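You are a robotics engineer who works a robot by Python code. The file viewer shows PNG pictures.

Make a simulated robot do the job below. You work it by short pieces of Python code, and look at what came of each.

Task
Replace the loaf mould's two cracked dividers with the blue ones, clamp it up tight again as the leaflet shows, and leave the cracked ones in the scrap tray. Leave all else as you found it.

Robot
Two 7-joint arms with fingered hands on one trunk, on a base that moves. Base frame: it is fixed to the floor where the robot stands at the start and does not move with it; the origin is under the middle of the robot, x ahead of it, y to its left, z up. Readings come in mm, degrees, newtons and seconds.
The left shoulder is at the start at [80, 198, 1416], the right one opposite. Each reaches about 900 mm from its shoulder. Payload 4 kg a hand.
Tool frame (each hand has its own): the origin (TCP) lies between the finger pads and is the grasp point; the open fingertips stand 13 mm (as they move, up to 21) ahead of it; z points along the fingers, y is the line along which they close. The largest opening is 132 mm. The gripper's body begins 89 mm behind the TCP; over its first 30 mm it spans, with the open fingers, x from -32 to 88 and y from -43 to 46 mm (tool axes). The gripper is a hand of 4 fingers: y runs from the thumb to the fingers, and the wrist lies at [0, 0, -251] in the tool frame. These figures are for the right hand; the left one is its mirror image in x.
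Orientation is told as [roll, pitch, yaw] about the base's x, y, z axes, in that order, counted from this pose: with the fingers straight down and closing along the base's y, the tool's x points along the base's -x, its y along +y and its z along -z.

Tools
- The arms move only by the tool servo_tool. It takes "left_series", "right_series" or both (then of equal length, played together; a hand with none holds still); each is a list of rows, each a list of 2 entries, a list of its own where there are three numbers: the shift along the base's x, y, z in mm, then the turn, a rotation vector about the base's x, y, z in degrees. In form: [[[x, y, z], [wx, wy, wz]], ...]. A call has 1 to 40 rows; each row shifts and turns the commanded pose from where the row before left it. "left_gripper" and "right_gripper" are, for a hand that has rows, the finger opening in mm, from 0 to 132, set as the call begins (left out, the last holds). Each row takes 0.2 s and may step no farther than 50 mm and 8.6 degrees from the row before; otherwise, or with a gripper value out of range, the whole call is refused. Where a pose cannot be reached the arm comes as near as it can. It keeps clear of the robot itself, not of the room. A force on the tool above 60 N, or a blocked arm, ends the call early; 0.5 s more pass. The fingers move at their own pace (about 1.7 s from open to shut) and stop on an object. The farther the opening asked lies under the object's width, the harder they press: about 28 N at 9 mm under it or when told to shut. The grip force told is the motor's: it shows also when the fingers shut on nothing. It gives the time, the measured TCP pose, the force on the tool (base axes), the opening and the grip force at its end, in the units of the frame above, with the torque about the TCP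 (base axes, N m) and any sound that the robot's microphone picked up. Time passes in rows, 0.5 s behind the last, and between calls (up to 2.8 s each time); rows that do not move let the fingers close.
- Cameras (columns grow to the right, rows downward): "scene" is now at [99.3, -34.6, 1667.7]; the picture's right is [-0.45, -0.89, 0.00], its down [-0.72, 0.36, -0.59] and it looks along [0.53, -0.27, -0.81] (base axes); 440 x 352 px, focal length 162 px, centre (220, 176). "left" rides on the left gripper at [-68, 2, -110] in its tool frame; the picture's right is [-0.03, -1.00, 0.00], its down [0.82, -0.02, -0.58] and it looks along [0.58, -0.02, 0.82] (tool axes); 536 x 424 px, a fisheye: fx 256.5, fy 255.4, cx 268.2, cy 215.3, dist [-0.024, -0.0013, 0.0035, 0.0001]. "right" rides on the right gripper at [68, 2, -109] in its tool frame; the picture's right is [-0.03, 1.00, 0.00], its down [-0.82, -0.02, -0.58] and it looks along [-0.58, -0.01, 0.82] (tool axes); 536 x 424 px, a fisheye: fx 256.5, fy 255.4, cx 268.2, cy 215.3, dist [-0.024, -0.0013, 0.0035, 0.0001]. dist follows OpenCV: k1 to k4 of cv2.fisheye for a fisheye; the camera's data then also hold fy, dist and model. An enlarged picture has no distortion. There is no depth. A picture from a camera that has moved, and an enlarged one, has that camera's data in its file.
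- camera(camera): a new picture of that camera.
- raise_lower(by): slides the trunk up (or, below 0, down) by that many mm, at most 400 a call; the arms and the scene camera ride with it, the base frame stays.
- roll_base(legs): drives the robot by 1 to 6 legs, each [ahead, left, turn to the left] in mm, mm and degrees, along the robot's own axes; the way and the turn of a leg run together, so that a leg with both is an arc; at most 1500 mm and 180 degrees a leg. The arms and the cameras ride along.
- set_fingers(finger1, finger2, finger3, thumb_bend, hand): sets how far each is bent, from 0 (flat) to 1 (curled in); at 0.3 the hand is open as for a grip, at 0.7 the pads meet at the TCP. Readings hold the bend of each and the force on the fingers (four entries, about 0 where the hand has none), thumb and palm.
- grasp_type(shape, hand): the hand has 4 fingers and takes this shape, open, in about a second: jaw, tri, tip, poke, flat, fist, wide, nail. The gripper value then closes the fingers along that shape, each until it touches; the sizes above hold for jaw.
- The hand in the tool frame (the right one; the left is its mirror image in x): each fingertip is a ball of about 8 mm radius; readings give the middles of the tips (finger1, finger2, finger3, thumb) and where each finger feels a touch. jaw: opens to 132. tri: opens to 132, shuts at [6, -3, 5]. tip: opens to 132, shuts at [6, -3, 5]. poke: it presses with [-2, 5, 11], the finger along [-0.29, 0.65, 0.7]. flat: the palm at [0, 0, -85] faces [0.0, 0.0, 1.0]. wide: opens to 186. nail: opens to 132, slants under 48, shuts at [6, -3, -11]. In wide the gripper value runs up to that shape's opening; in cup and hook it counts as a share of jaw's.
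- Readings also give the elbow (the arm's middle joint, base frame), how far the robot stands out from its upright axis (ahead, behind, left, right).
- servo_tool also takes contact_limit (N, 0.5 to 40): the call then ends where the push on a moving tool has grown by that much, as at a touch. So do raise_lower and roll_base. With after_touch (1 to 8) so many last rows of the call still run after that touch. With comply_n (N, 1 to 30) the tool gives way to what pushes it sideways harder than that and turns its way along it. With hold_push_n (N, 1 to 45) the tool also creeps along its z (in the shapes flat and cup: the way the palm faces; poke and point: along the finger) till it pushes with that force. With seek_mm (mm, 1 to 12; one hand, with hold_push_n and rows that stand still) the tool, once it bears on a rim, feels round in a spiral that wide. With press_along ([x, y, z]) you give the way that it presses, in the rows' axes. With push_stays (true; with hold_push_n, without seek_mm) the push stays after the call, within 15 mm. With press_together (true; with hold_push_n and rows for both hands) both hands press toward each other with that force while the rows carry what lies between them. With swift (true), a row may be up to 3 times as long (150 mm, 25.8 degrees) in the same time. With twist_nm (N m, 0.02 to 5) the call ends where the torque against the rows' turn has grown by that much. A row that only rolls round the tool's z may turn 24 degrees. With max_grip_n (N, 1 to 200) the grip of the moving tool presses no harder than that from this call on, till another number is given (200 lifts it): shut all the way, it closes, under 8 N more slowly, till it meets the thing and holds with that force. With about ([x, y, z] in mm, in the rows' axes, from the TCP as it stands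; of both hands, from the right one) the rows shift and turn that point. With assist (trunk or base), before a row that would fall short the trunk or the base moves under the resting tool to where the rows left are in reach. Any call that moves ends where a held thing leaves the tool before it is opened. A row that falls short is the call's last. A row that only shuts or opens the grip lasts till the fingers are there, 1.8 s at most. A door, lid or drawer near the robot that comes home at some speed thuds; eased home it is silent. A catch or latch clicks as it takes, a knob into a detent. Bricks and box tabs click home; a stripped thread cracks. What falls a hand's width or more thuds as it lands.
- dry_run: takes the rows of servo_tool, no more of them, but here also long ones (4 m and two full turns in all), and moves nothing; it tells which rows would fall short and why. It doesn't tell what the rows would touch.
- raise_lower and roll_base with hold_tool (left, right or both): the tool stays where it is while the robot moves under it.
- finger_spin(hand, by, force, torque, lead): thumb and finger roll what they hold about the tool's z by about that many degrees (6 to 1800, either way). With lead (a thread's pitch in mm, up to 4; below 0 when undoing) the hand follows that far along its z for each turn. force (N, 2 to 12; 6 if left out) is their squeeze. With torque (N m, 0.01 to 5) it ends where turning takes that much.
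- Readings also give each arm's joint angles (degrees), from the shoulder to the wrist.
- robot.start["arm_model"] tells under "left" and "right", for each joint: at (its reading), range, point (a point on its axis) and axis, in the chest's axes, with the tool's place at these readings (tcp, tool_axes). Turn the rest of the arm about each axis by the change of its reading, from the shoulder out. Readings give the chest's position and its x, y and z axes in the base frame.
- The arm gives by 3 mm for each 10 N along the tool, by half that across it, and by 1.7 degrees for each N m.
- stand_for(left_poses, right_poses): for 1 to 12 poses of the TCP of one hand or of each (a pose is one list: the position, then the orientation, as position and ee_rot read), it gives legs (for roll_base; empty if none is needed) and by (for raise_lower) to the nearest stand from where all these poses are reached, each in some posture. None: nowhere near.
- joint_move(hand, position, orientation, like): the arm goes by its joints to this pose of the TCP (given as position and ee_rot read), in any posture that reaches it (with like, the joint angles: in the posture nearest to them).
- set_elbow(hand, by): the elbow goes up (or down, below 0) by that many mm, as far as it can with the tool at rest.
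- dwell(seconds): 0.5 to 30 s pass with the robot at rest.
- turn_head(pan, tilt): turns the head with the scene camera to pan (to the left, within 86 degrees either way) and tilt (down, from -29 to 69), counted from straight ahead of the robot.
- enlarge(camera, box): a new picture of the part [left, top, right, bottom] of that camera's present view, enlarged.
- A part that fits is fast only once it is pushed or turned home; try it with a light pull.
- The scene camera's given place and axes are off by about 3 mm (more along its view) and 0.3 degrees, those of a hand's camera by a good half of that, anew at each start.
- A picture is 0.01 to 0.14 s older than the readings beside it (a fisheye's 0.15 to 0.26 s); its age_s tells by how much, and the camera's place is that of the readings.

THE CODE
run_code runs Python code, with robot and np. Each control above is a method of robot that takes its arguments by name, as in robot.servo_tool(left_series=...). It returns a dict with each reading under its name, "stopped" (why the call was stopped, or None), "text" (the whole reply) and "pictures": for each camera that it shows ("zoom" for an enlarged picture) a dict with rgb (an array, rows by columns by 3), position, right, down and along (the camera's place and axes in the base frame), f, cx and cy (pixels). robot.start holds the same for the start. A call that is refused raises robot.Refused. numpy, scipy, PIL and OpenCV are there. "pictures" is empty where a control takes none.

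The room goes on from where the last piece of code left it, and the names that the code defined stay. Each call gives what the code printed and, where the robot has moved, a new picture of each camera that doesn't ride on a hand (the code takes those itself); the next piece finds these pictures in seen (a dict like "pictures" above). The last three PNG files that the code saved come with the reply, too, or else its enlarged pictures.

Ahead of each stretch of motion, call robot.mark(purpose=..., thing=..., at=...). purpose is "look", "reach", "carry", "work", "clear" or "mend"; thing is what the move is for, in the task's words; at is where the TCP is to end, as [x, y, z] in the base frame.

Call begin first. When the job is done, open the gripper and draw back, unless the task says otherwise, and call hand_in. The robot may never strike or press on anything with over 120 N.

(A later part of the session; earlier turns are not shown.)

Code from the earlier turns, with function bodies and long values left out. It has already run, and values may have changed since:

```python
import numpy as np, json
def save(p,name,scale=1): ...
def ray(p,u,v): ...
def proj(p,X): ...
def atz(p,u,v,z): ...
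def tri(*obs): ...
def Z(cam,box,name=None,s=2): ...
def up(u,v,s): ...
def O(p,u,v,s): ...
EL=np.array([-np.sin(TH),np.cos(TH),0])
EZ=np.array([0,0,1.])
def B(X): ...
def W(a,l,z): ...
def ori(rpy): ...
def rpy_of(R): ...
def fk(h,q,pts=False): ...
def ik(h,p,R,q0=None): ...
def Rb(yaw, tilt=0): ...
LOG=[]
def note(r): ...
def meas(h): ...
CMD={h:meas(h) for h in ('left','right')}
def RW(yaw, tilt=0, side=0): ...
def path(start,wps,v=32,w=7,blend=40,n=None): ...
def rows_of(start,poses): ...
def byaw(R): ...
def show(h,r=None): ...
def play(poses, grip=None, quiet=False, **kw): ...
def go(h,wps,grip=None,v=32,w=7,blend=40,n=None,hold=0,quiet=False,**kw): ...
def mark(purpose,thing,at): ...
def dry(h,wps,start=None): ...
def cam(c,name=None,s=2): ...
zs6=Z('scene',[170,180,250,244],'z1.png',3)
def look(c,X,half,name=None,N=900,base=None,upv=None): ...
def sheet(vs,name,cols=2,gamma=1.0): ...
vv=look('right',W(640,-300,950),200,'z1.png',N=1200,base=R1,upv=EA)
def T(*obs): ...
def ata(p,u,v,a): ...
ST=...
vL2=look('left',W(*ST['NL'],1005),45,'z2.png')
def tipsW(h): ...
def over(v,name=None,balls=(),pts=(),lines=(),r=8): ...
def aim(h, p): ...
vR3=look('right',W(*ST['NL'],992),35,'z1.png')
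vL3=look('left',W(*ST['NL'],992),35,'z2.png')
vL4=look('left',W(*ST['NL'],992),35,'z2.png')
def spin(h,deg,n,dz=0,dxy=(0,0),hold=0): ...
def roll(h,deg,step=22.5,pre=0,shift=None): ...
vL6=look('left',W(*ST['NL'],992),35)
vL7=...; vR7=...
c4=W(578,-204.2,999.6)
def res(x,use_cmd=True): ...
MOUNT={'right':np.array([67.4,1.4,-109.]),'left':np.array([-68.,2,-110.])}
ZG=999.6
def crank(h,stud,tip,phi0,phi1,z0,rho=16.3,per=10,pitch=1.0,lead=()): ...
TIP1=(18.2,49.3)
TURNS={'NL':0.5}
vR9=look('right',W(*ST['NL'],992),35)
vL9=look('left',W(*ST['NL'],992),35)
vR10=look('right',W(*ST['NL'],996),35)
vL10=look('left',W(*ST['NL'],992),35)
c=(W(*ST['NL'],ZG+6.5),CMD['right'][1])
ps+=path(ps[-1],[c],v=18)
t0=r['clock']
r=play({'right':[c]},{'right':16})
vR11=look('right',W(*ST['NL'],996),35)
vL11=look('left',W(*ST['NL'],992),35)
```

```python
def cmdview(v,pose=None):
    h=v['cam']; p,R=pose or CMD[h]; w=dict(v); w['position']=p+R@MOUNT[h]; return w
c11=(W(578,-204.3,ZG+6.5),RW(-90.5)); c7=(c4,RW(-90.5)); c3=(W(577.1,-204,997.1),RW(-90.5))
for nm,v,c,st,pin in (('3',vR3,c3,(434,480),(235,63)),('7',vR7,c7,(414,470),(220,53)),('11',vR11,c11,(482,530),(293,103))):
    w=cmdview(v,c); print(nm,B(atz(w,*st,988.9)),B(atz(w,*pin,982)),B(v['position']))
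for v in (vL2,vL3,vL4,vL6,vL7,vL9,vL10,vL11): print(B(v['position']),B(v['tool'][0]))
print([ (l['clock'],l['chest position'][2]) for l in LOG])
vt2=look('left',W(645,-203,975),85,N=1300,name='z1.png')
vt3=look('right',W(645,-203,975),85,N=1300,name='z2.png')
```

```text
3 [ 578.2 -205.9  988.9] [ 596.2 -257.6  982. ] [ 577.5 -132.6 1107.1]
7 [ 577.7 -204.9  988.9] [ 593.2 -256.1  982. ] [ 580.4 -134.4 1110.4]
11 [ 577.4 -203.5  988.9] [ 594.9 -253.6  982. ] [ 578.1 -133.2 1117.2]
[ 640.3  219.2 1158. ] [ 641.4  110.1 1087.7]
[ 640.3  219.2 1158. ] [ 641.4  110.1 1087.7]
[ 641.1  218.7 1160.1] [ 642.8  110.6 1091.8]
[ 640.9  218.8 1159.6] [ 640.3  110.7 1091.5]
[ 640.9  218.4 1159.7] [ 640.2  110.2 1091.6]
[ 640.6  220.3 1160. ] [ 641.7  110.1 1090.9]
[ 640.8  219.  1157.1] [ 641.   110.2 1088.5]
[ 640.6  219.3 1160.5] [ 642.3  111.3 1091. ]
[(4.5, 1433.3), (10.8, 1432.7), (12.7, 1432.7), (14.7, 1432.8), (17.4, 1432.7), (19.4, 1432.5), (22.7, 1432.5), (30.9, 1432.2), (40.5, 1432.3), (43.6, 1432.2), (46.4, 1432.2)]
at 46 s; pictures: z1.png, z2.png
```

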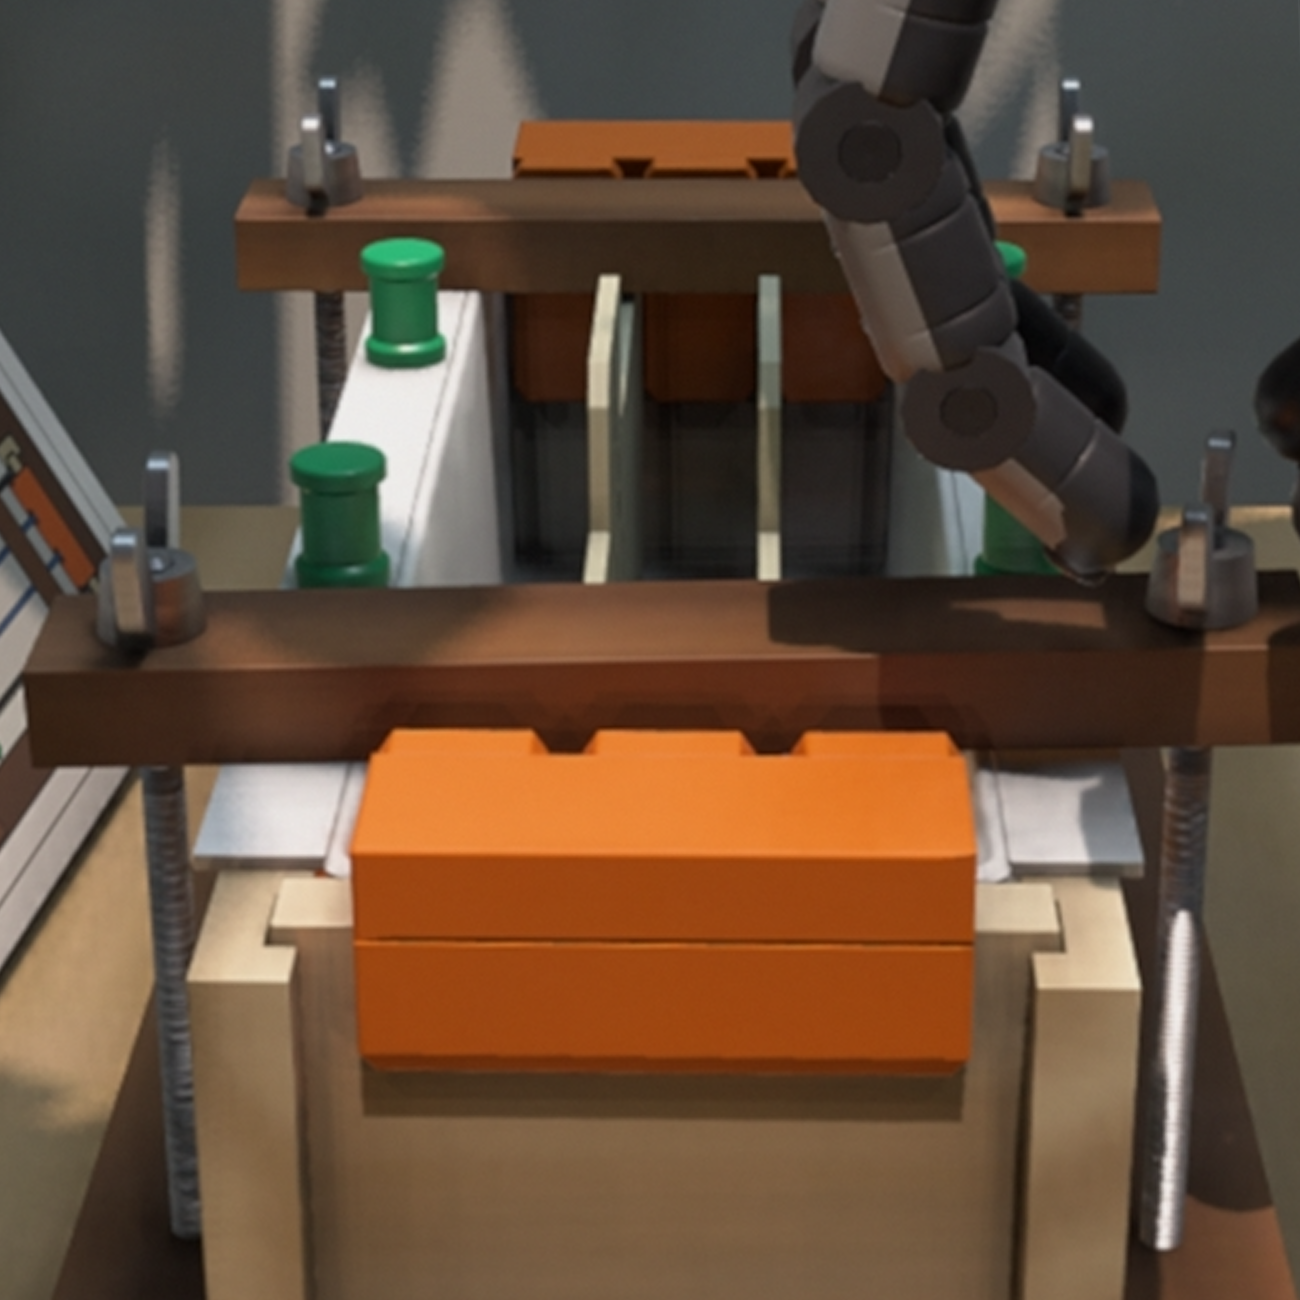

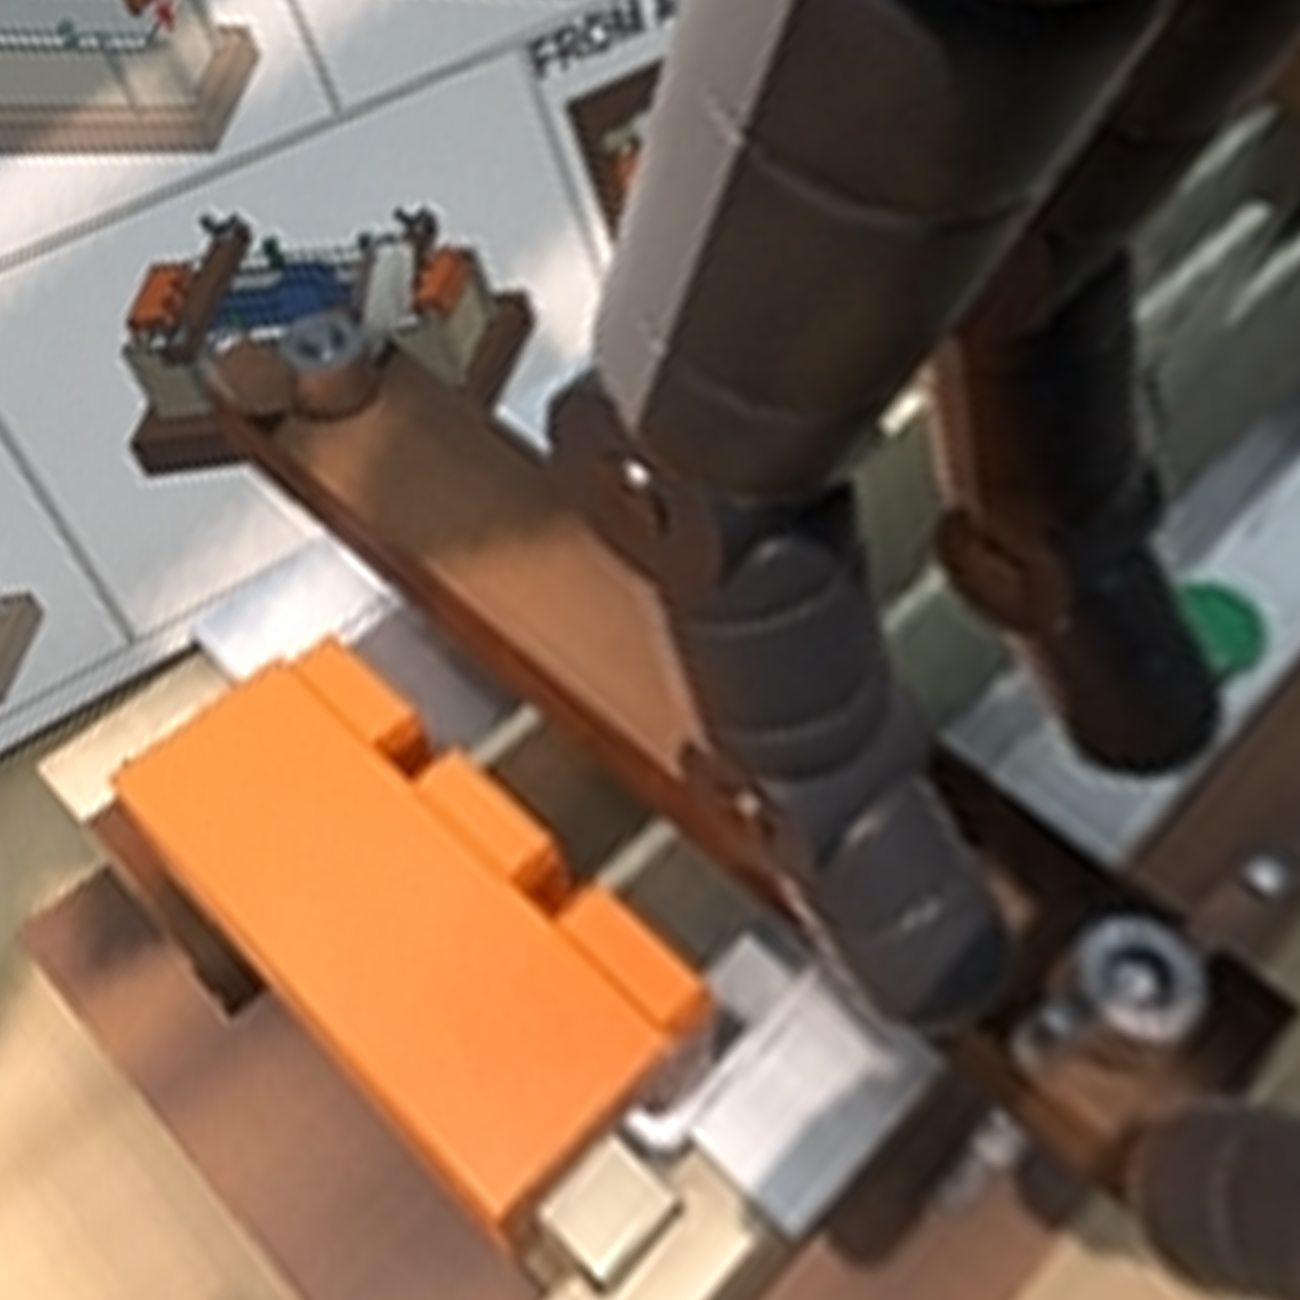

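```python
c=(W(*ST['NL'],ZG+3.2),CMD['right'][1])
mark('work','near left wing nut',W(*ST['NL'],ZG+9))
r=play({'right':[c]*4},{'right':0},max_grip_n=12); print(r['right_fingertips'],r.get('right_touch'),r['right_mean force'])
vR12=look('right',W(*ST['NL'],996),35); vL12=look('left',W(*ST['NL'],992),35)
r=go('right',[(W(*ST['NL'],ZG+6),None)],n=3,hold=3,contact_limit=6); print(r['right_mean force'] if 'right_mean force' in r else '')
vR13=look('right',W(*ST['NL'],996),35); vL13=look('left',W(*ST['NL'],992),35); sheet([vR12,vL12,vR13,vL13],'z1.png')
```

```text
right: t=47.6 B=[ 576.  -201.7 1003.6] rpy=[ -0.2   0.  -90.6] d=[-2.   2.6  0.8] F=[-0.  -0.4 -0.1] M=[-0.02, -0.02, -0.02] w=0.0 g=8.4 ff=[9.5, 9.4, 9.4, 0.1, 9.1, 0.1]
[[17.9, 8.0, 4.8], [-18.3, 5.5, 4.8], [-18.3, -7.5, 5.0], [17.8, -5.8, 5.3]] [[17.7, 3.4, 5.1], [-15.9, 0.3, 4.5], [-15.9, -3.6, 3.7], [17.7, 0.2, 4.7]] [0.14, -0.21, 0.24]
right: t=48.9 B=[ 575.5 -202.8 1006.6] rpy=[ -0.2   0.  -90.6] d=[-2.5  1.5  1. ] F=[ 1.2 -0.2 -0.4] M=[0.03, -0.03, 0.0] w=0.0 g=8.5 ff=[8.1, 7.3, 7.6, 0.0, 7.5, 0.0]
[0.11, 0.28, 0.04]
at 49 s; pictures: scene, z1.png
```

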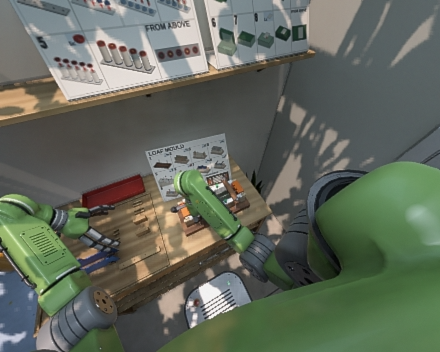

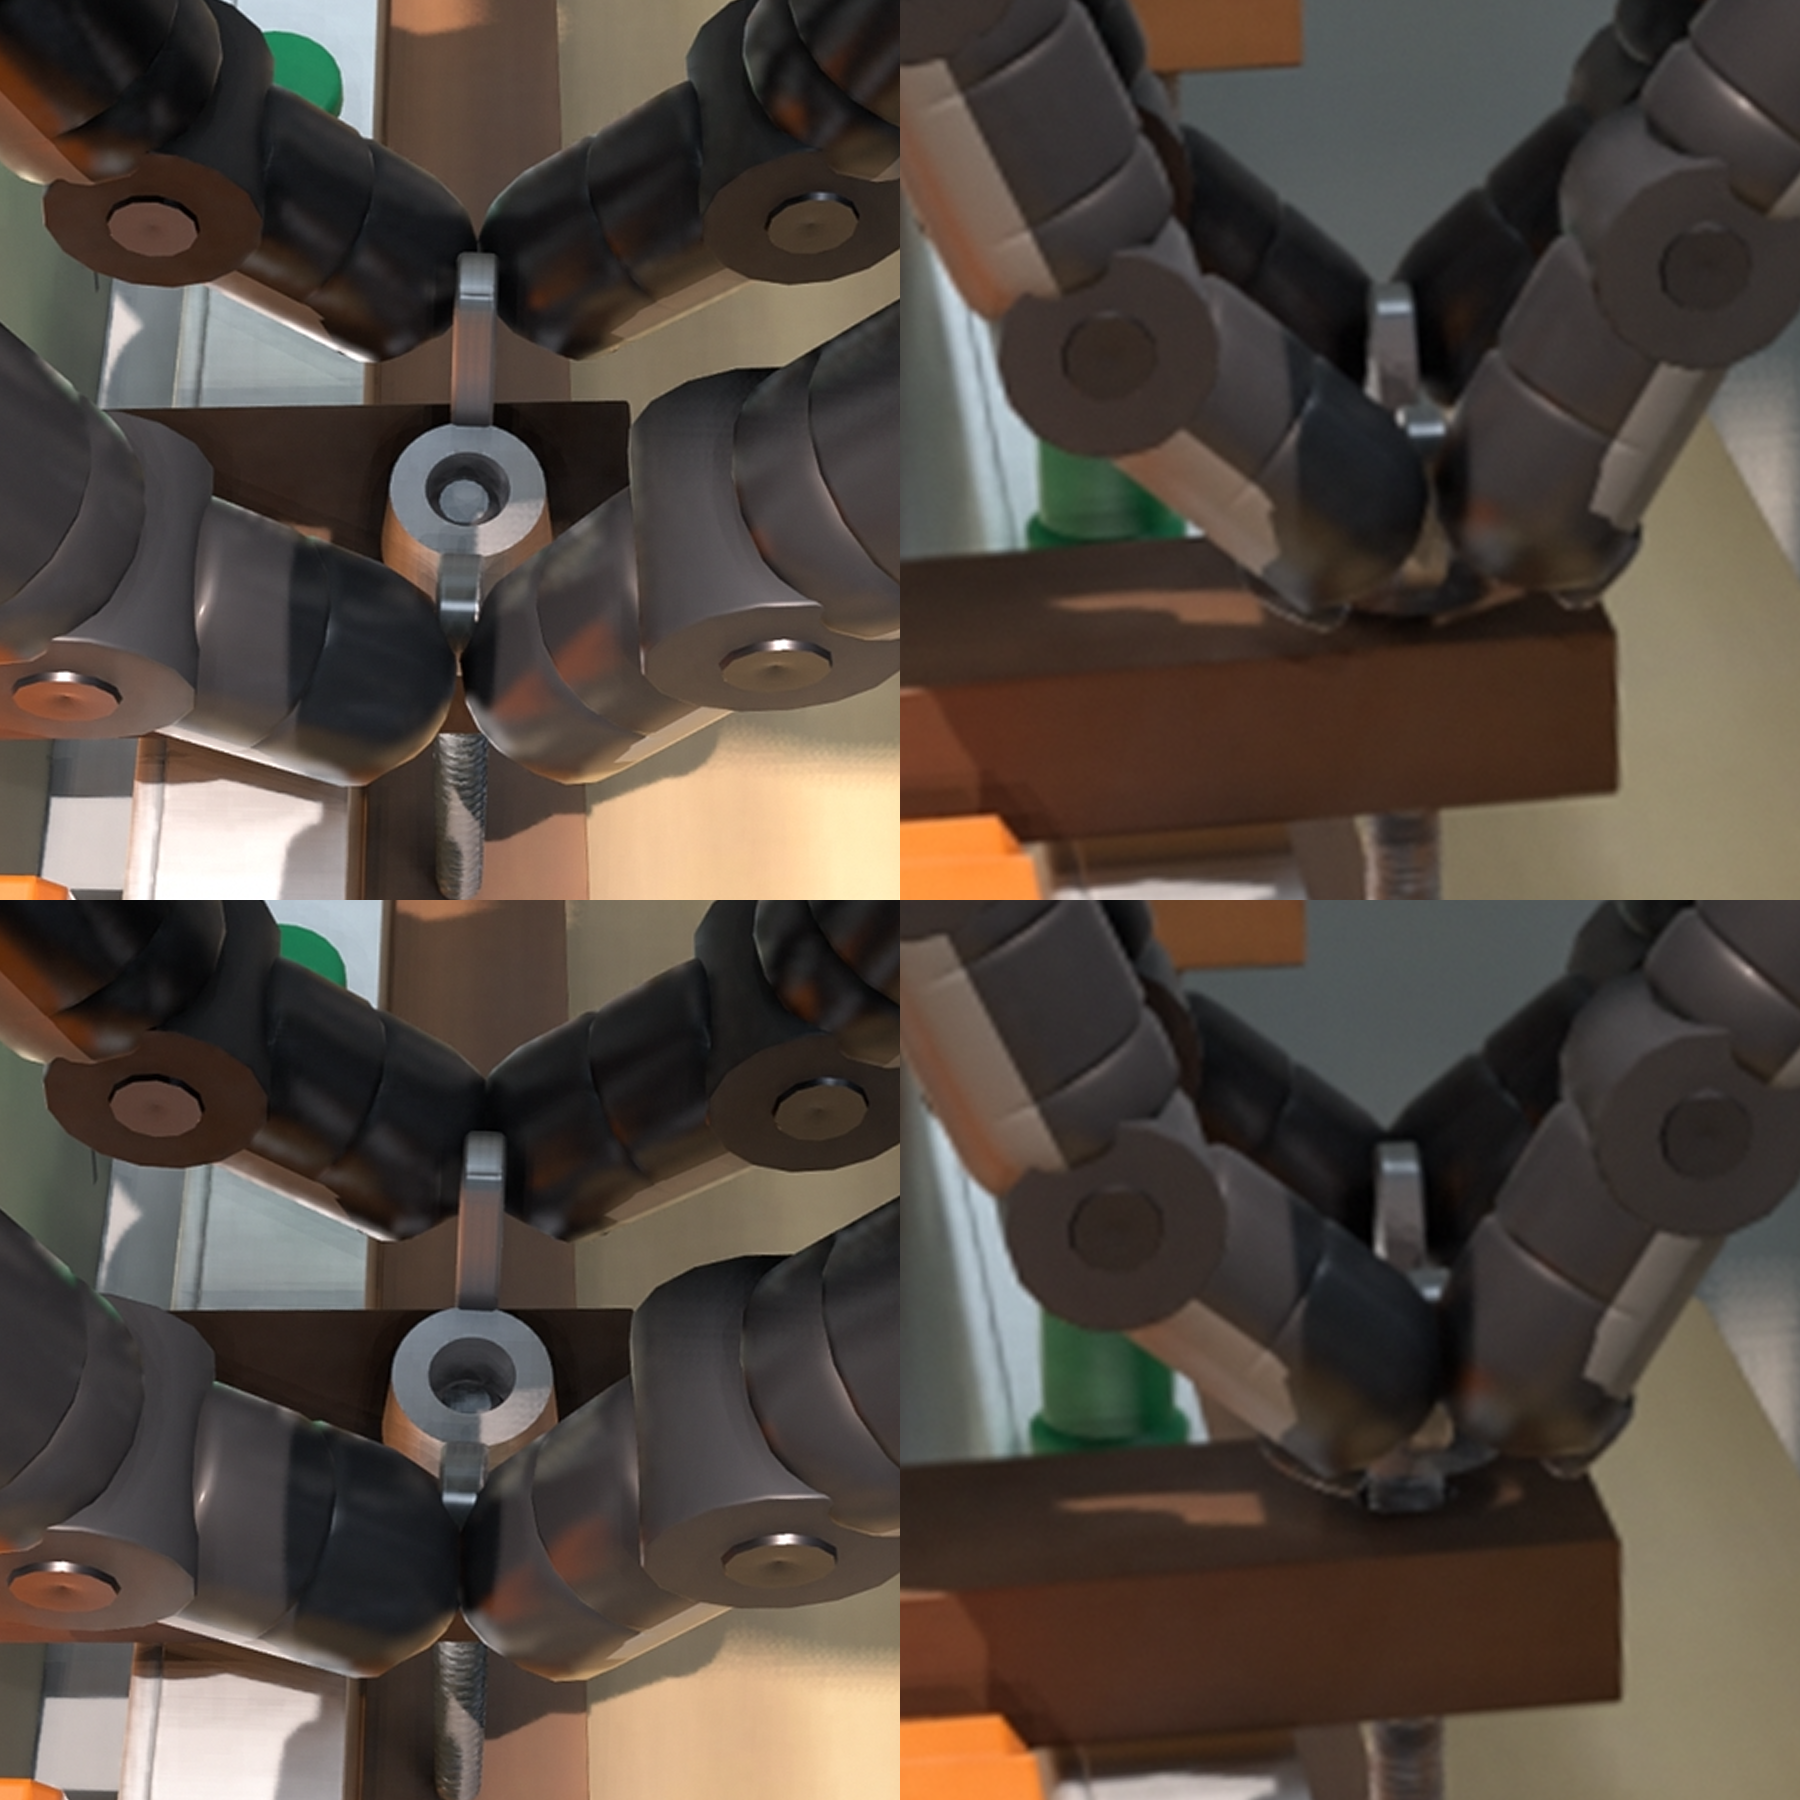

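```python
vb=look('left',W(556,-118,860),40,'z1.png',N=600)
vb2=look('left',W(600,-60,850),140,'z2.png',N=1000)
for a_ in (520,575,630,685):
    print(a_,dry('right',[(W(*ST['NL'],1025),RW(-90.5)),(W(a_,-52,1020),RW(0)),(W(a_,-52,860),RW(0))]))
for l_ in (-215,-405):
  for yw in (-90,90):
    print(l_,yw,dry('right',[(W(*ST['NL'],1025),RW(-90.5)),(W(600,l_,1020),RW(0)),(W(600,l_,1020),RW(yw)),(W(505,l_,990),RW(yw)),(W(505,l_,858),RW(yw))]))
```

```text
520 every row is in reach
575 every row is in reach
630 every row is in reach
685 every row is in reach
-215 -90 every row is in reach
-215 90 every row is in reach
-405 -90 right hand would fall short: row 4 (row 4: the arm would meet the robot's body; short by 24.0 mm and 0.0 degrees; another posture of the arm reaches the last pose; with assist the robot looks for a place from which the rows are in reach)
-405 90 right hand would fall short: row 4 (row 4: the arm would meet the robot's body; short by 82.0 mm and 0.0 degrees; another posture of the arm reaches the last pose; with assist the robot looks for a place from which the rows are in reach)
at 49 s; pictures: scene, z1.png, z2.png
```

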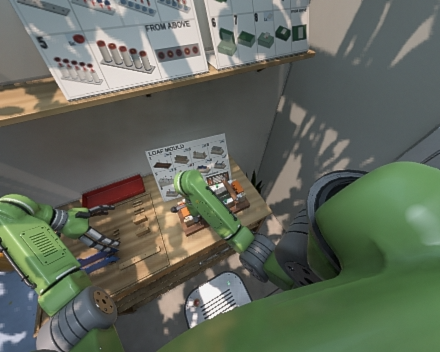

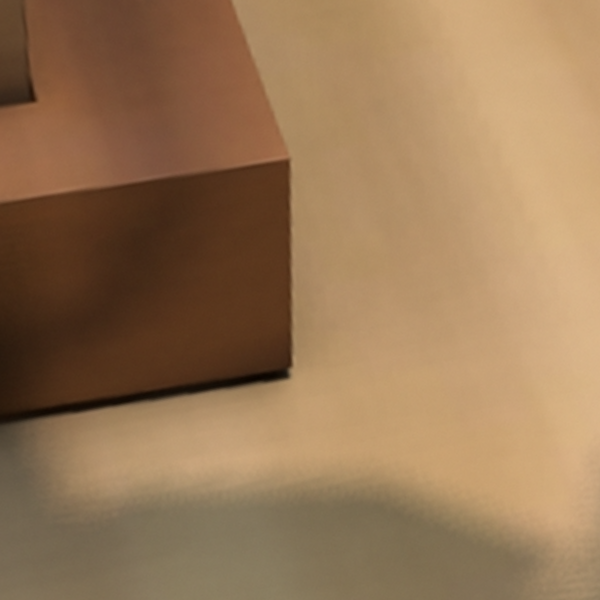

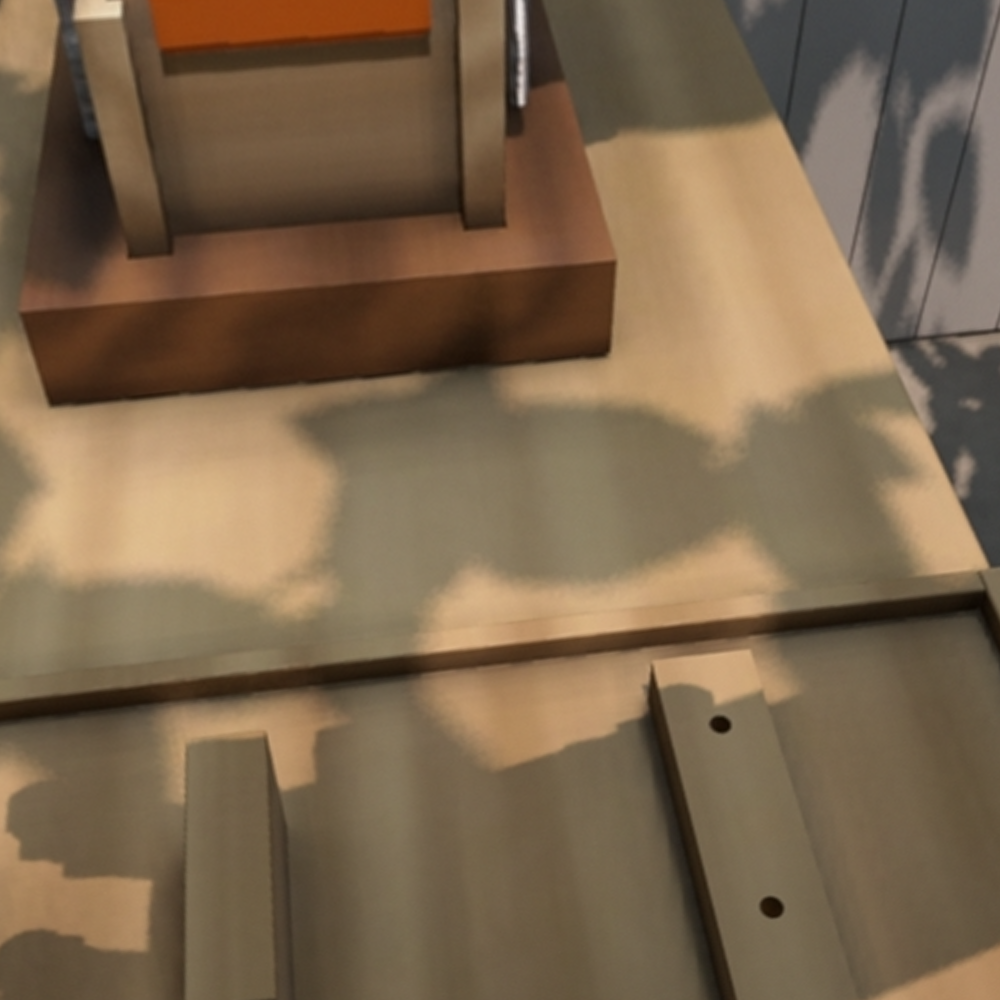

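```python
print(T((vb,291,370),O(zs6,272,945,3)),T((vb,290,158),O(zs6,253,913,3)),T((vb,290,158),(vv,72,852)))
X=tri((vb,290,158),(vv,72,852))[0]; o,d=ray(vb,291,373); print(B(o+d*((X-o)@EL)/(d@EL)))
for l_ in (-260,):
  for yw in (-90,90):
   for zz in (1010,):
    print(l_,yw,dry('right',[(W(*ST['NL'],1025),RW(-90.5)),(W(644,-205,1020),RW(0)),(W(540,-240,1015),RW(yw*.8)),(W(505,l_,zz-30),RW(yw)),(W(502,l_,858),RW(yw))]))
```

```text
(array([ 556.5, -116.7,  848.2]), [1.0, 1.0]) (array([ 556. , -117. ,  884.2]), [1.6, 1.6]) (array([ 559.3, -117.6,  884.8]), [1.9, 1.9])
[ 557.3 -117.6  847.4]
-260 -90 every row is in reach
-260 90 every row is in reach
at 49 s; pictures: scene
```

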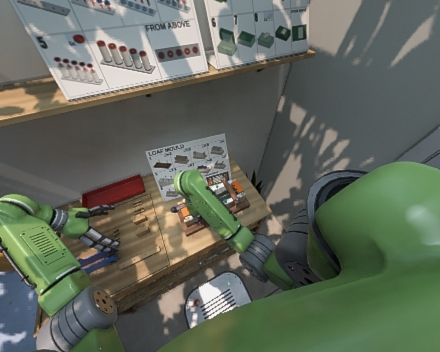

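```python
PARK={'NL':np.array([520.,-54]),'NR':np.array([575.,-54]),'FR':np.array([630.,-54]),'FL':np.array([685.,-54])}
mark('carry','near left wing nut',W(*PARK['NL'],869))
ps=path(CMD['right'],[(W(*ST['NL'],1024),RW(-90.5)),(W(530,-70,1022),RW(-15)),(W(*PARK['NL'],960),RW(0)),(W(*PARK['NL'],876),RW(0))],v=28,w=8,blend=30)
ps=path(CMD['right'],[(W(*ST['NL'],1014),RW(-90.5))],n=2)+path((W(*ST['NL'],1014),RW(-90.5)),[(W(*ST['NL'],1028),RW(-90.5)),(W(530,-70,1022),RW(-15)),(W(*PARK['NL'],960),RW(0)),(W(*PARK['NL'],875),RW(0))],v=28,w=8,blend=30)
print(len(ps))
r=play({'right':ps}); print(r['right_fingertips'])
vR14=look('right',W(*PARK['NL'],862),35); vL14=look('left',W(*PARK['NL'],862),35); sheet([vR14,vL14],'z1.png')
```

```text
20
right: t=53.5 B=[516.4 -52.1 875.5] rpy=[ 0.2 -0.1 -0.4] d=[-3.6  1.9  0.5] F=[-0.5  0.3 -0.3] M=[0.01, 0.03, -0.02] w=0.0 g=8.4 ff=[8.3, 7.4, 7.0, 0.0, 8.2, 0.0]
[[17.9, 8.0, 4.8], [-18.3, 5.5, 4.8], [-18.3, -7.5, 5.0], [17.8, -6.4, 4.5]]
at 54 s; pictures: scene, z1.png
```

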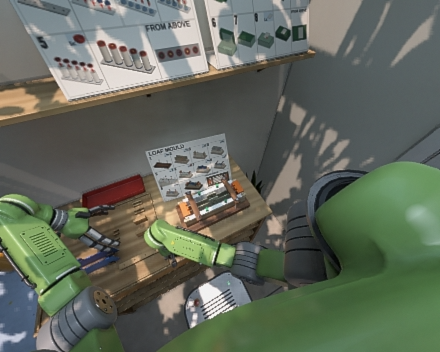

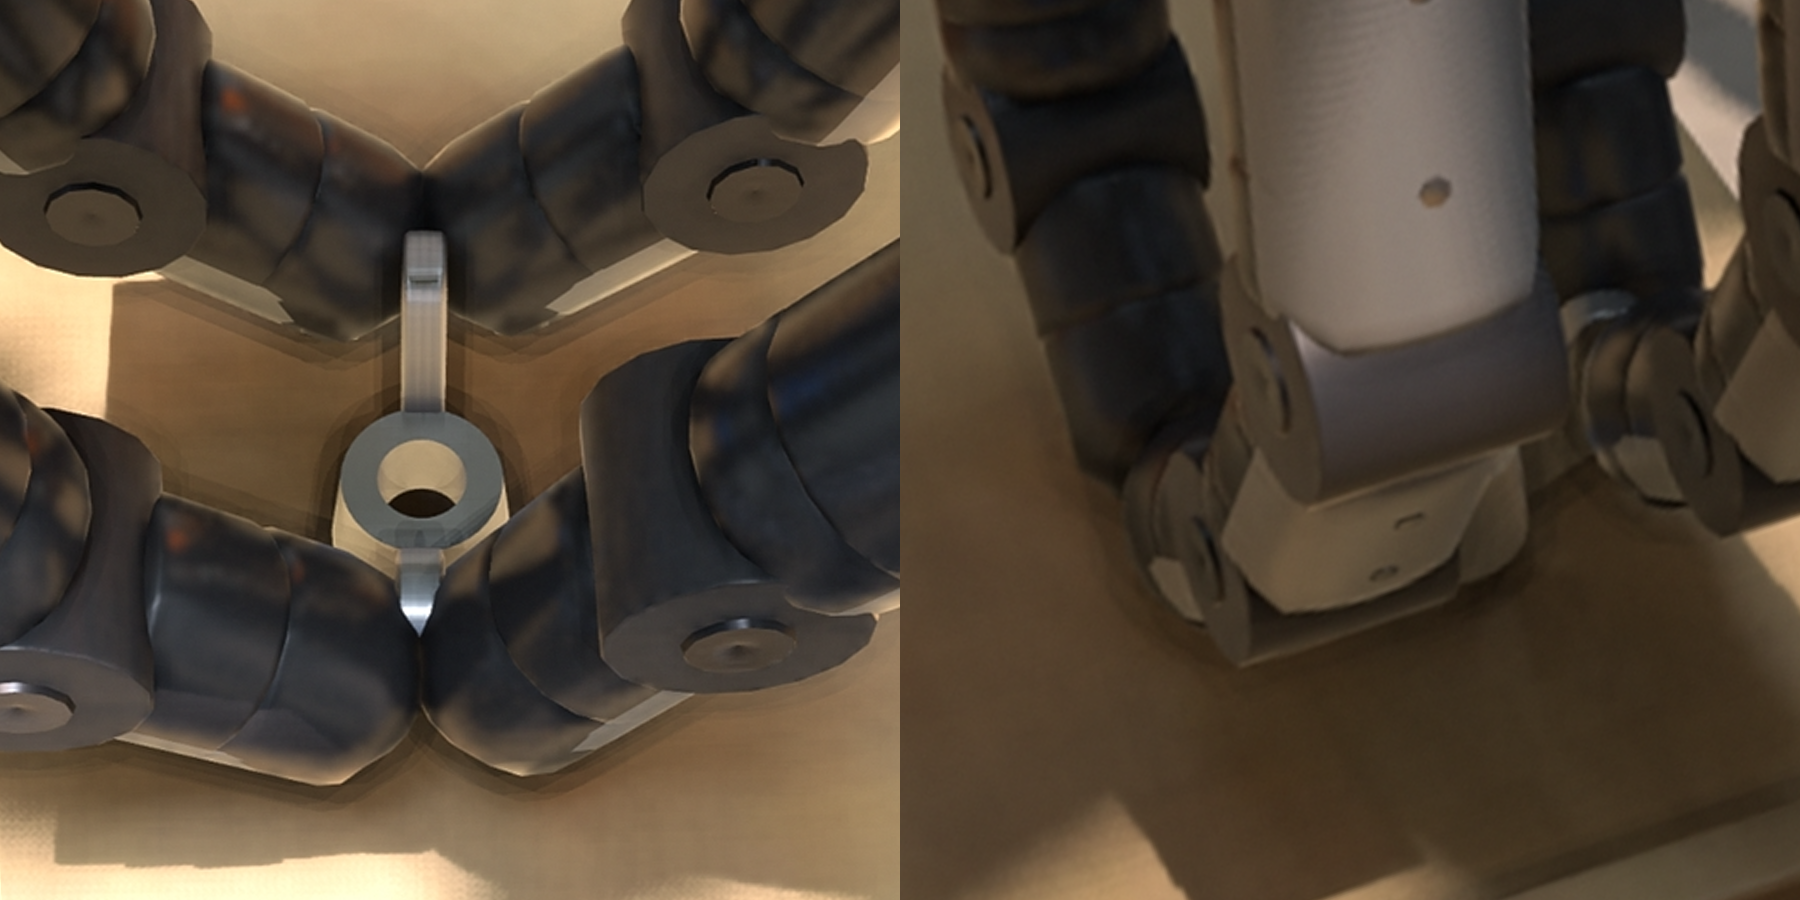

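```python
r=go('right',[(W(*PARK['NL'],868),None)],n=3,hold=3); print(r['right_mean force'],r['right_fingertips'])
vR15=look('right',W(*PARK['NL'],856),35,'z1.png')
```

```text
right: t=54.8 B=[518.8 -53.1 868.6] rpy=[ 0.2 -0.1 -0.4] d=[-1.2  0.9  0.6] F=[-1.1  0.5  0.6] M=[0.0, 0.0, 0.02] w=0.0 g=8.2 ff=[8.3, 7.3, 6.9, 0.0, 8.3, 0.0]
[-0.06, -0.06, -0.01] [[17.9, 8.0, 4.8], [-18.3, 5.5, 4.8], [-18.3, -7.5, 5.0], [17.8, -6.4, 4.5]]
at 55 s; pictures: scene, z1.png
```

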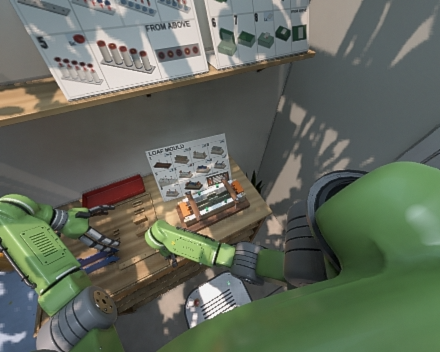

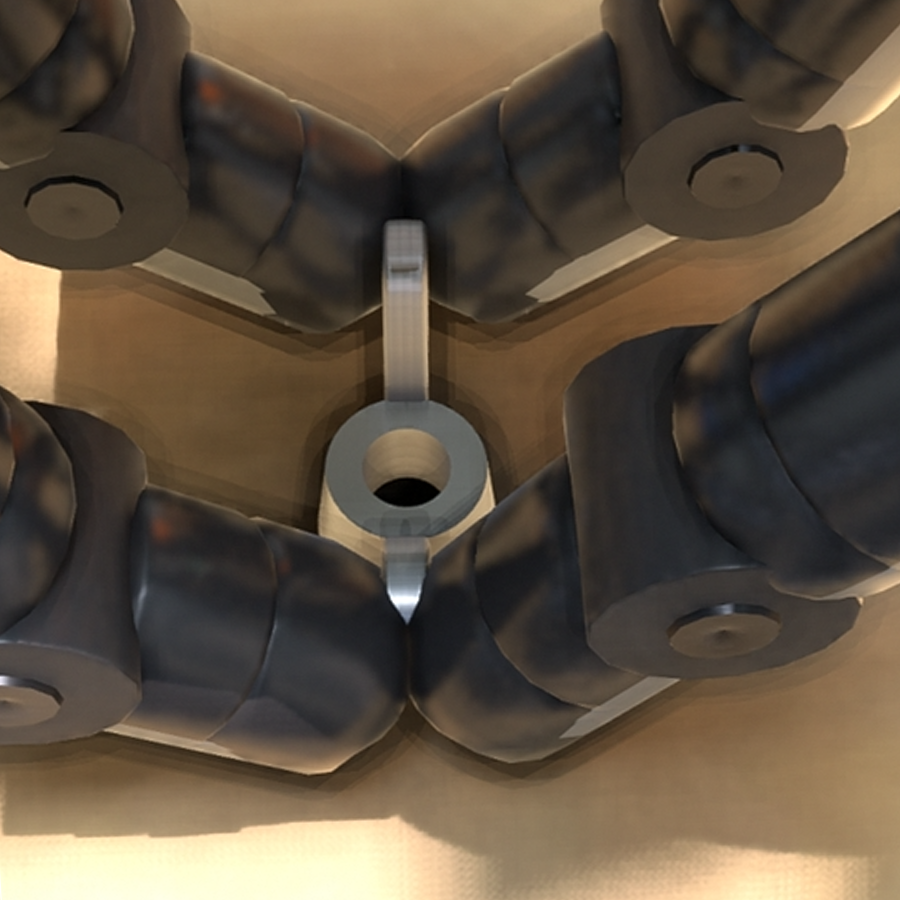

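```python
def touch(h,dz,lim=2.0,step=1.5,**kw):
    p,R=CMD[h]; n=int(np.ceil(abs(dz)/step)); ps=[(p+EZ*dz*i/n,R) for i in range(1,n+1)]
    r=play({h:ps},contact_limit=lim,**kw)
    if r['stopped']:
        m=meas(h)[0]; CMD[h]=(np.array([p[0],p[1],m[2]-0.8]),R)
    return r
r=touch('right',-7); print(r['text'][:400]); print(r['right_fingertips'],B(CMD['right'][0]))
vR15=look('right',W(*PARK['NL'],856),35,'z1.png')
```

```text
right: t=55.9 B=[519.4 -51.1 870.3] rpy=[ 0.2 -0.1 -0.4] d=[0. 0. 0.] F=[ 0.4  1.1 -0.2] M=[0.01, 0.01, -0.02] w=0.0 g=10.4 ff=[9.9, 7.9, 7.5, 0.1, 9.7, 0.1] STOP:stopped in row 3 (right hand): the force on the tool changed by as much as was asked; the commanded pose now lies on the row's line, as far along as the tool got
clock: 55.9
left_position: [633.7, -153.6, 1090.9]
left_ee_rot: [-0.1, 25.0, 66.2]
left_ft_force: [0.1, 0.1, 0.6]
left_moment: [-0.05, 0.03, 0.02]
left_width: 131.7
left_grasp_force: 0.0
left_shape: jaw
left_bend: [0.3, 0.3, 0.3, 0.3]
left_finger forces: [0.0, 0.0, 0.1, 0.1, 0.0, 0.0]
left_fingertips: [[-17.9, 74.4, 5.1], [18.0, 74.5, 4.7], [17.6, -74.1, 5.1], [-18.0, -74.2, 5.1]]
left_joint angle
[[17.9, 8.0, 4.8], [-18.3, 5.5, 4.8], [-18.3, -7.5, 5.0], [19.1, -5.9, 5.0]] [520.  -54.  869.5]
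at 56 s; pictures: scene, z1.png
```

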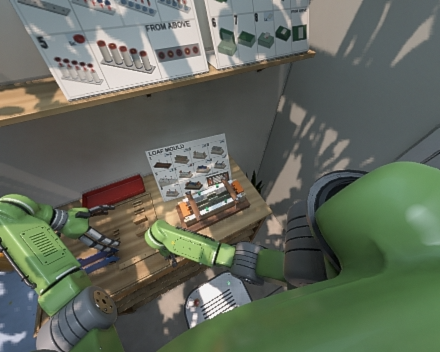

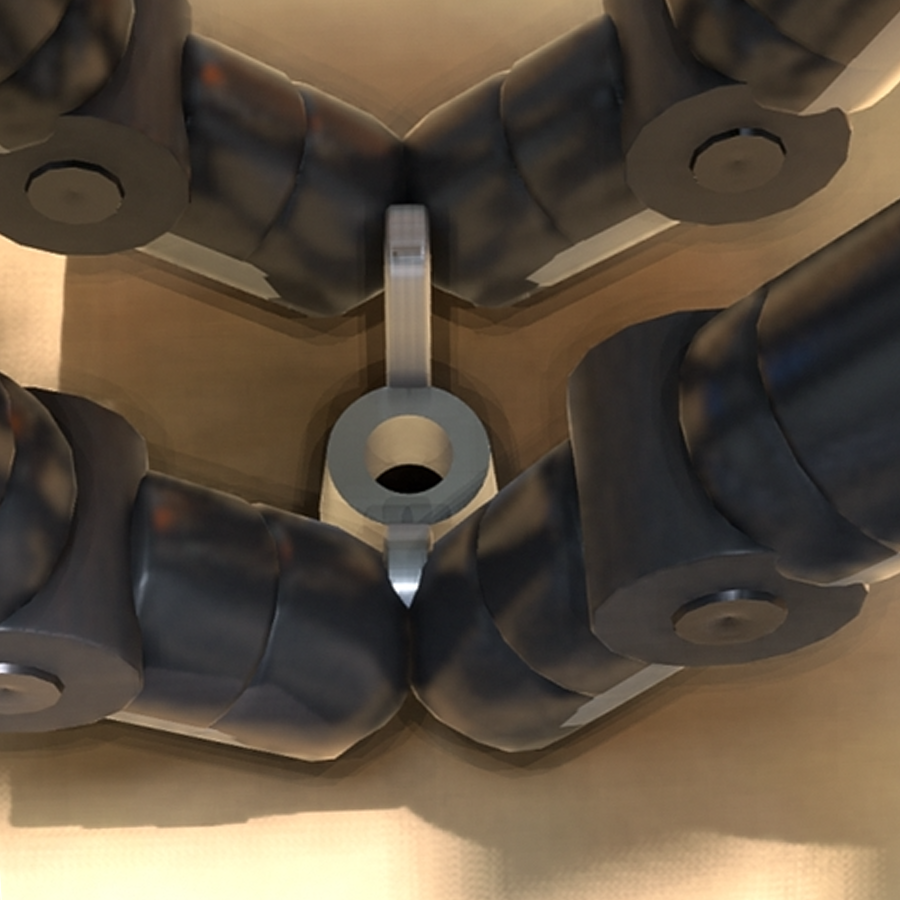

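```python
CMD['right']=(W(*PARK['NL'],868.3),CMD['right'][1])
mark('clear','near left wing nut',W(*PARK['NL'],868))
r=play({'right':[(W(*PARK['NL'],867.7),CMD['right'][1])]*2},{'right':30})
vP={'NL':cmdview(look('right',W(*PARK['NL'],856),35))}
ST['FL']=np.array([713.3,-206.3])
mark('reach','far left wing nut',W(*ST['FL'],1000))
r=go('right',[(W(*PARK['NL'],900),RW(0)),(W(560,-58,1010),RW(-10)),(W(680,-160,1030),RW(-70)),(W(*ST['FL'],1018),RW(-90.5))],w=8,v=34,blend=35)
print(r['right_joint angles'])
vR16=cmdview(look('right',W(*ST['FL'],992),35)); vL16=look('left',W(*ST['FL'],1000),35); vN=look('left',W(*PARK['NL'],856),35)
sheet([vP['NL'],vN,vR16,vL16],'z1.png')
```

```text
right: t=57.4 B=[519.8 -53.7 870.1] rpy=[ 0.2 -0.1 -0.4] d=[-0.2  0.3  2.4] F=[-0.2  0.2  0. ] M=[0.01, -0.03, 0.01] w=30.0 g=0.1 ff=[0.0, 0.0, 0.0, 0.0, 0.0, 0.1]
right: t=61.5 B=[ 711.8 -206.  1019.4] rpy=[ -0.2   0.  -90.8] d=[-1.5  0.3  1.4] F=[-0.5  0.2  0.5] M=[-0.0, 0.01, 0.0] w=30.1 g=0.1 ff=[0.1, 0.0, 0.0, 0.0, 0.0, 0.0]
[-14.5, 6.0, 49.4, 55.2, 123.5, 143.4, 138.4]
at 62 s; pictures: scene, z1.png
```

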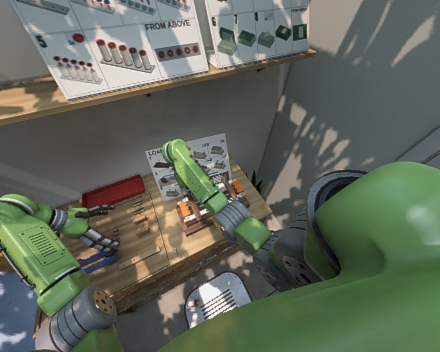

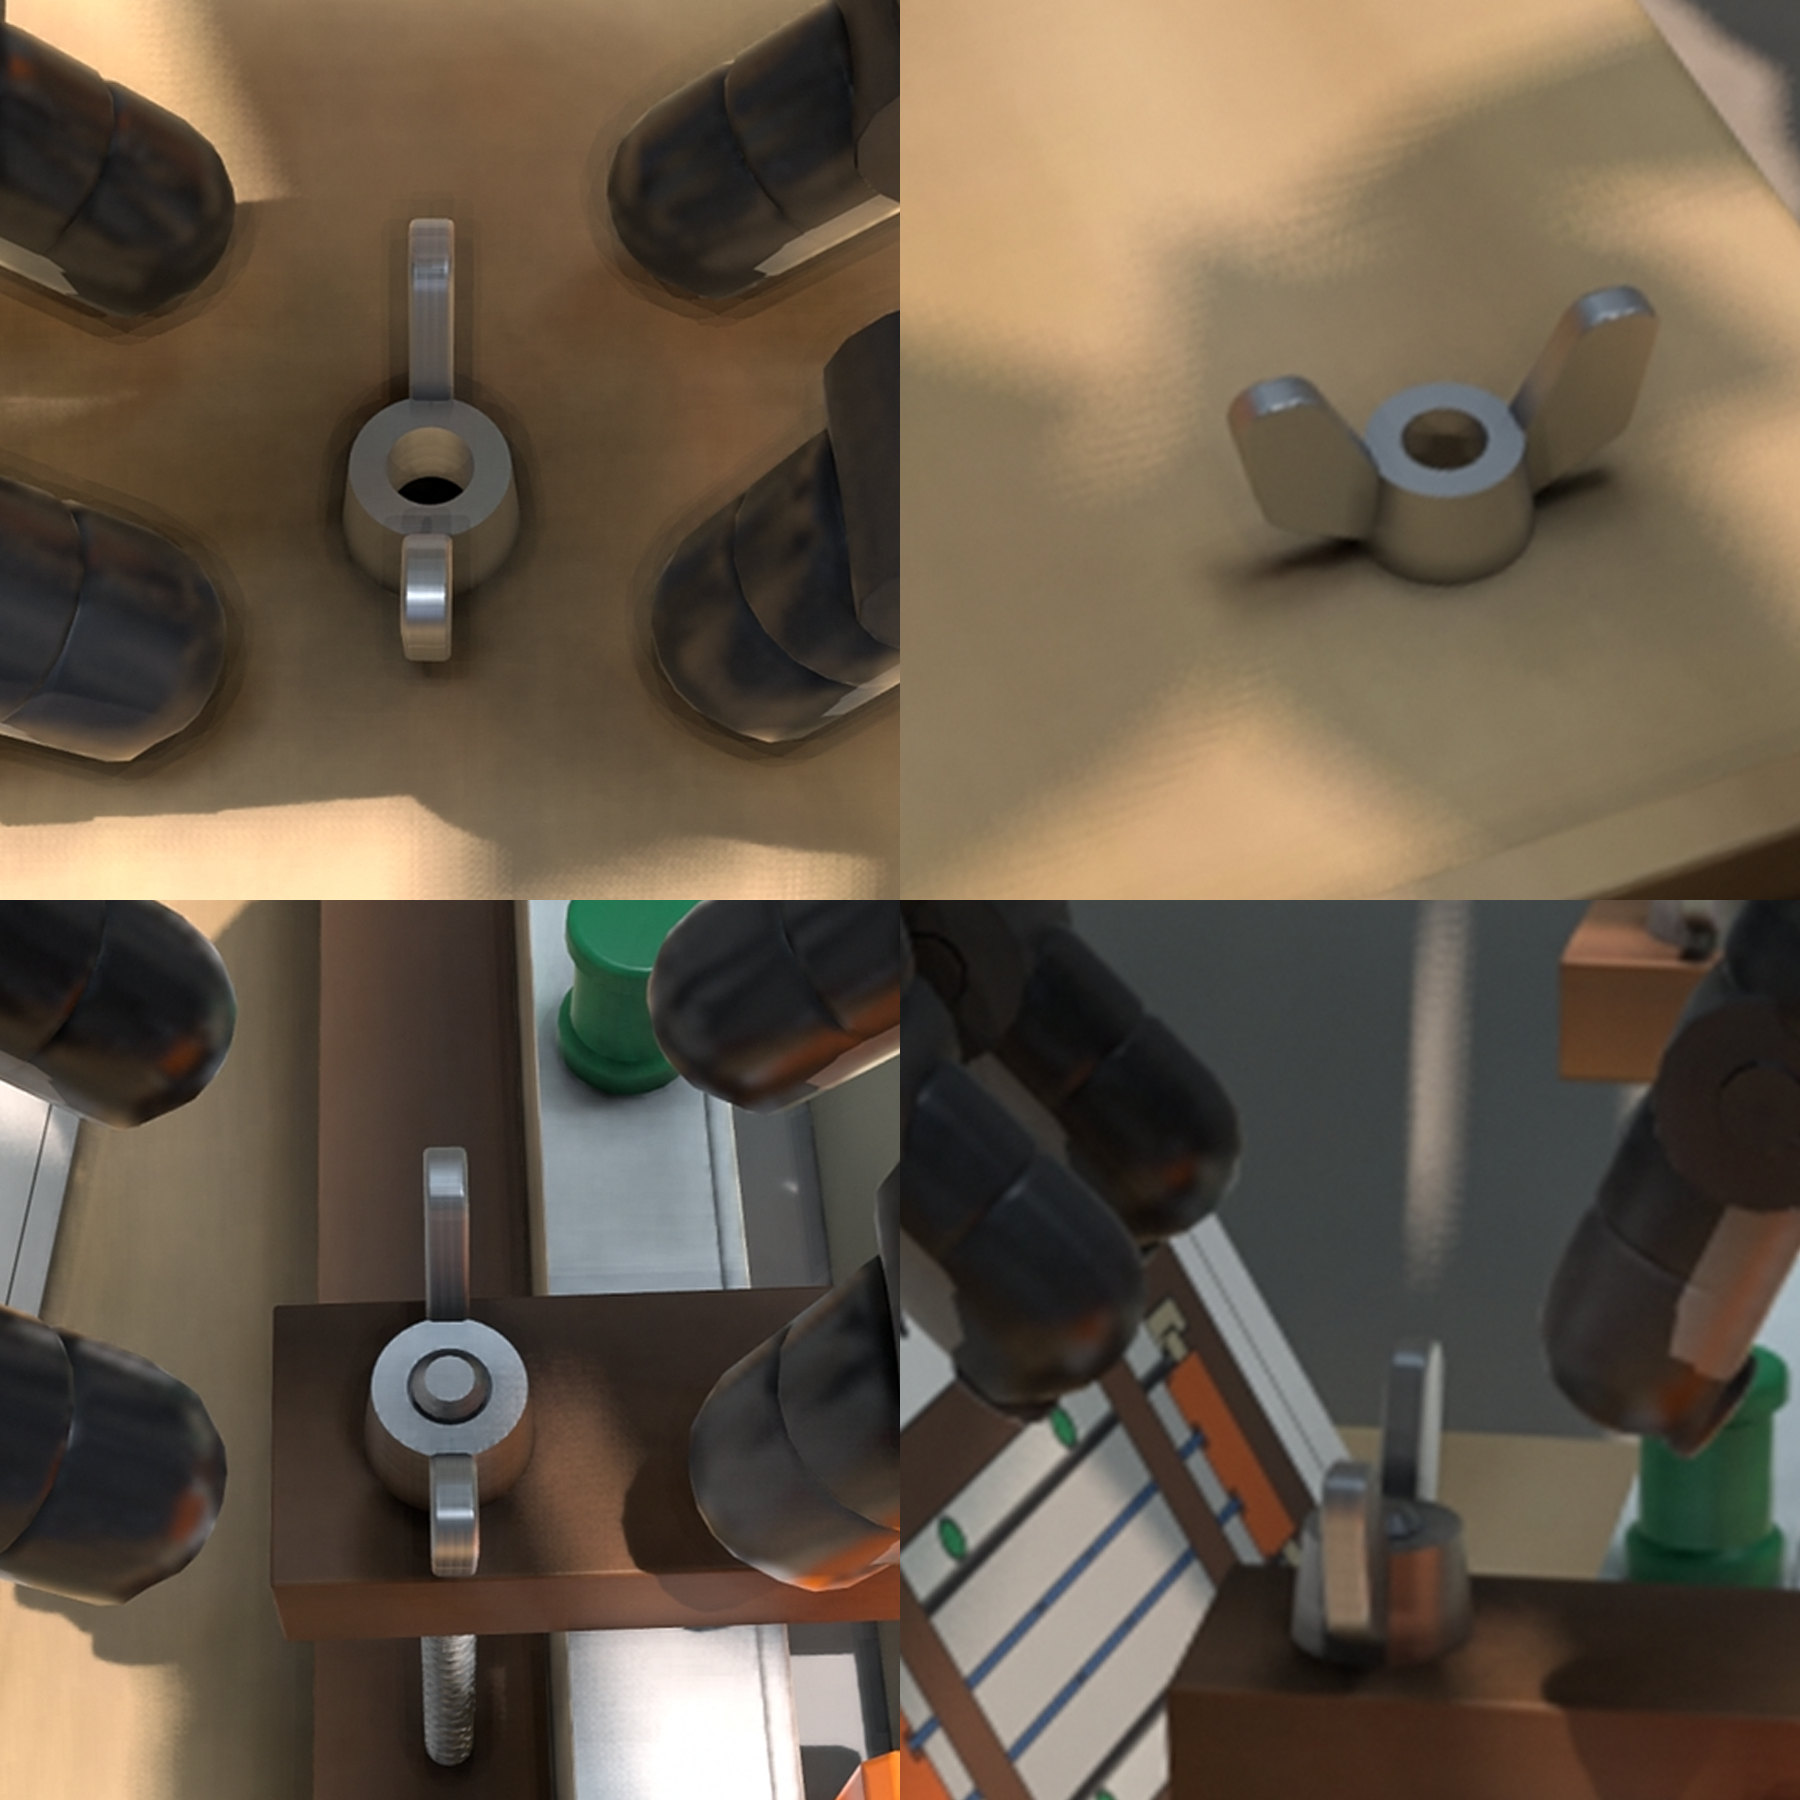

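```python
X=B(atz(vR16,450,476,988.9)); print(X); ST['FL']=X[:2]
ZS=999.0
def crack(k,thing):
    r=go('right',[(W(*ST[k],ZS),None)],v=12,quiet=True)
    mark('work',thing,W(*ST[k],ZS))
    p,R=CMD['right']
    ps=[(p,R)]+spin('right',12,2); c=CMD['right']; CMD['right']=ps[-1]; ps+=roll('right',78.5,16); CMD['right']=c
    r=play({'right':ps},{'right':0},max_grip_n=28,twist_nm=0.8)
    return r
r=crack('FL','far left wing nut')
vR17=cmdview(look('right',W(*ST['FL'],992),35)); vL17=look('left',W(*ST['FL'],992),35); sheet([vR17,vL17],'z1.png')
```

```text
[ 712.8 -207.2  988.9]
right: t=66.3 B=[ 715.8 -205.5 1001.2] rpy=[-0.2 -0.5 -0.4] d=[3.1 1.7 2.2] F=[10.6  3.1  0.3] M=[0.07, -0.2, -0.04] w=0.0 g=28.6 ff=[26.2, 0.0, 0.1, 0.0, 24.1, 0.1]
at 66 s; pictures: scene, z1.png
```

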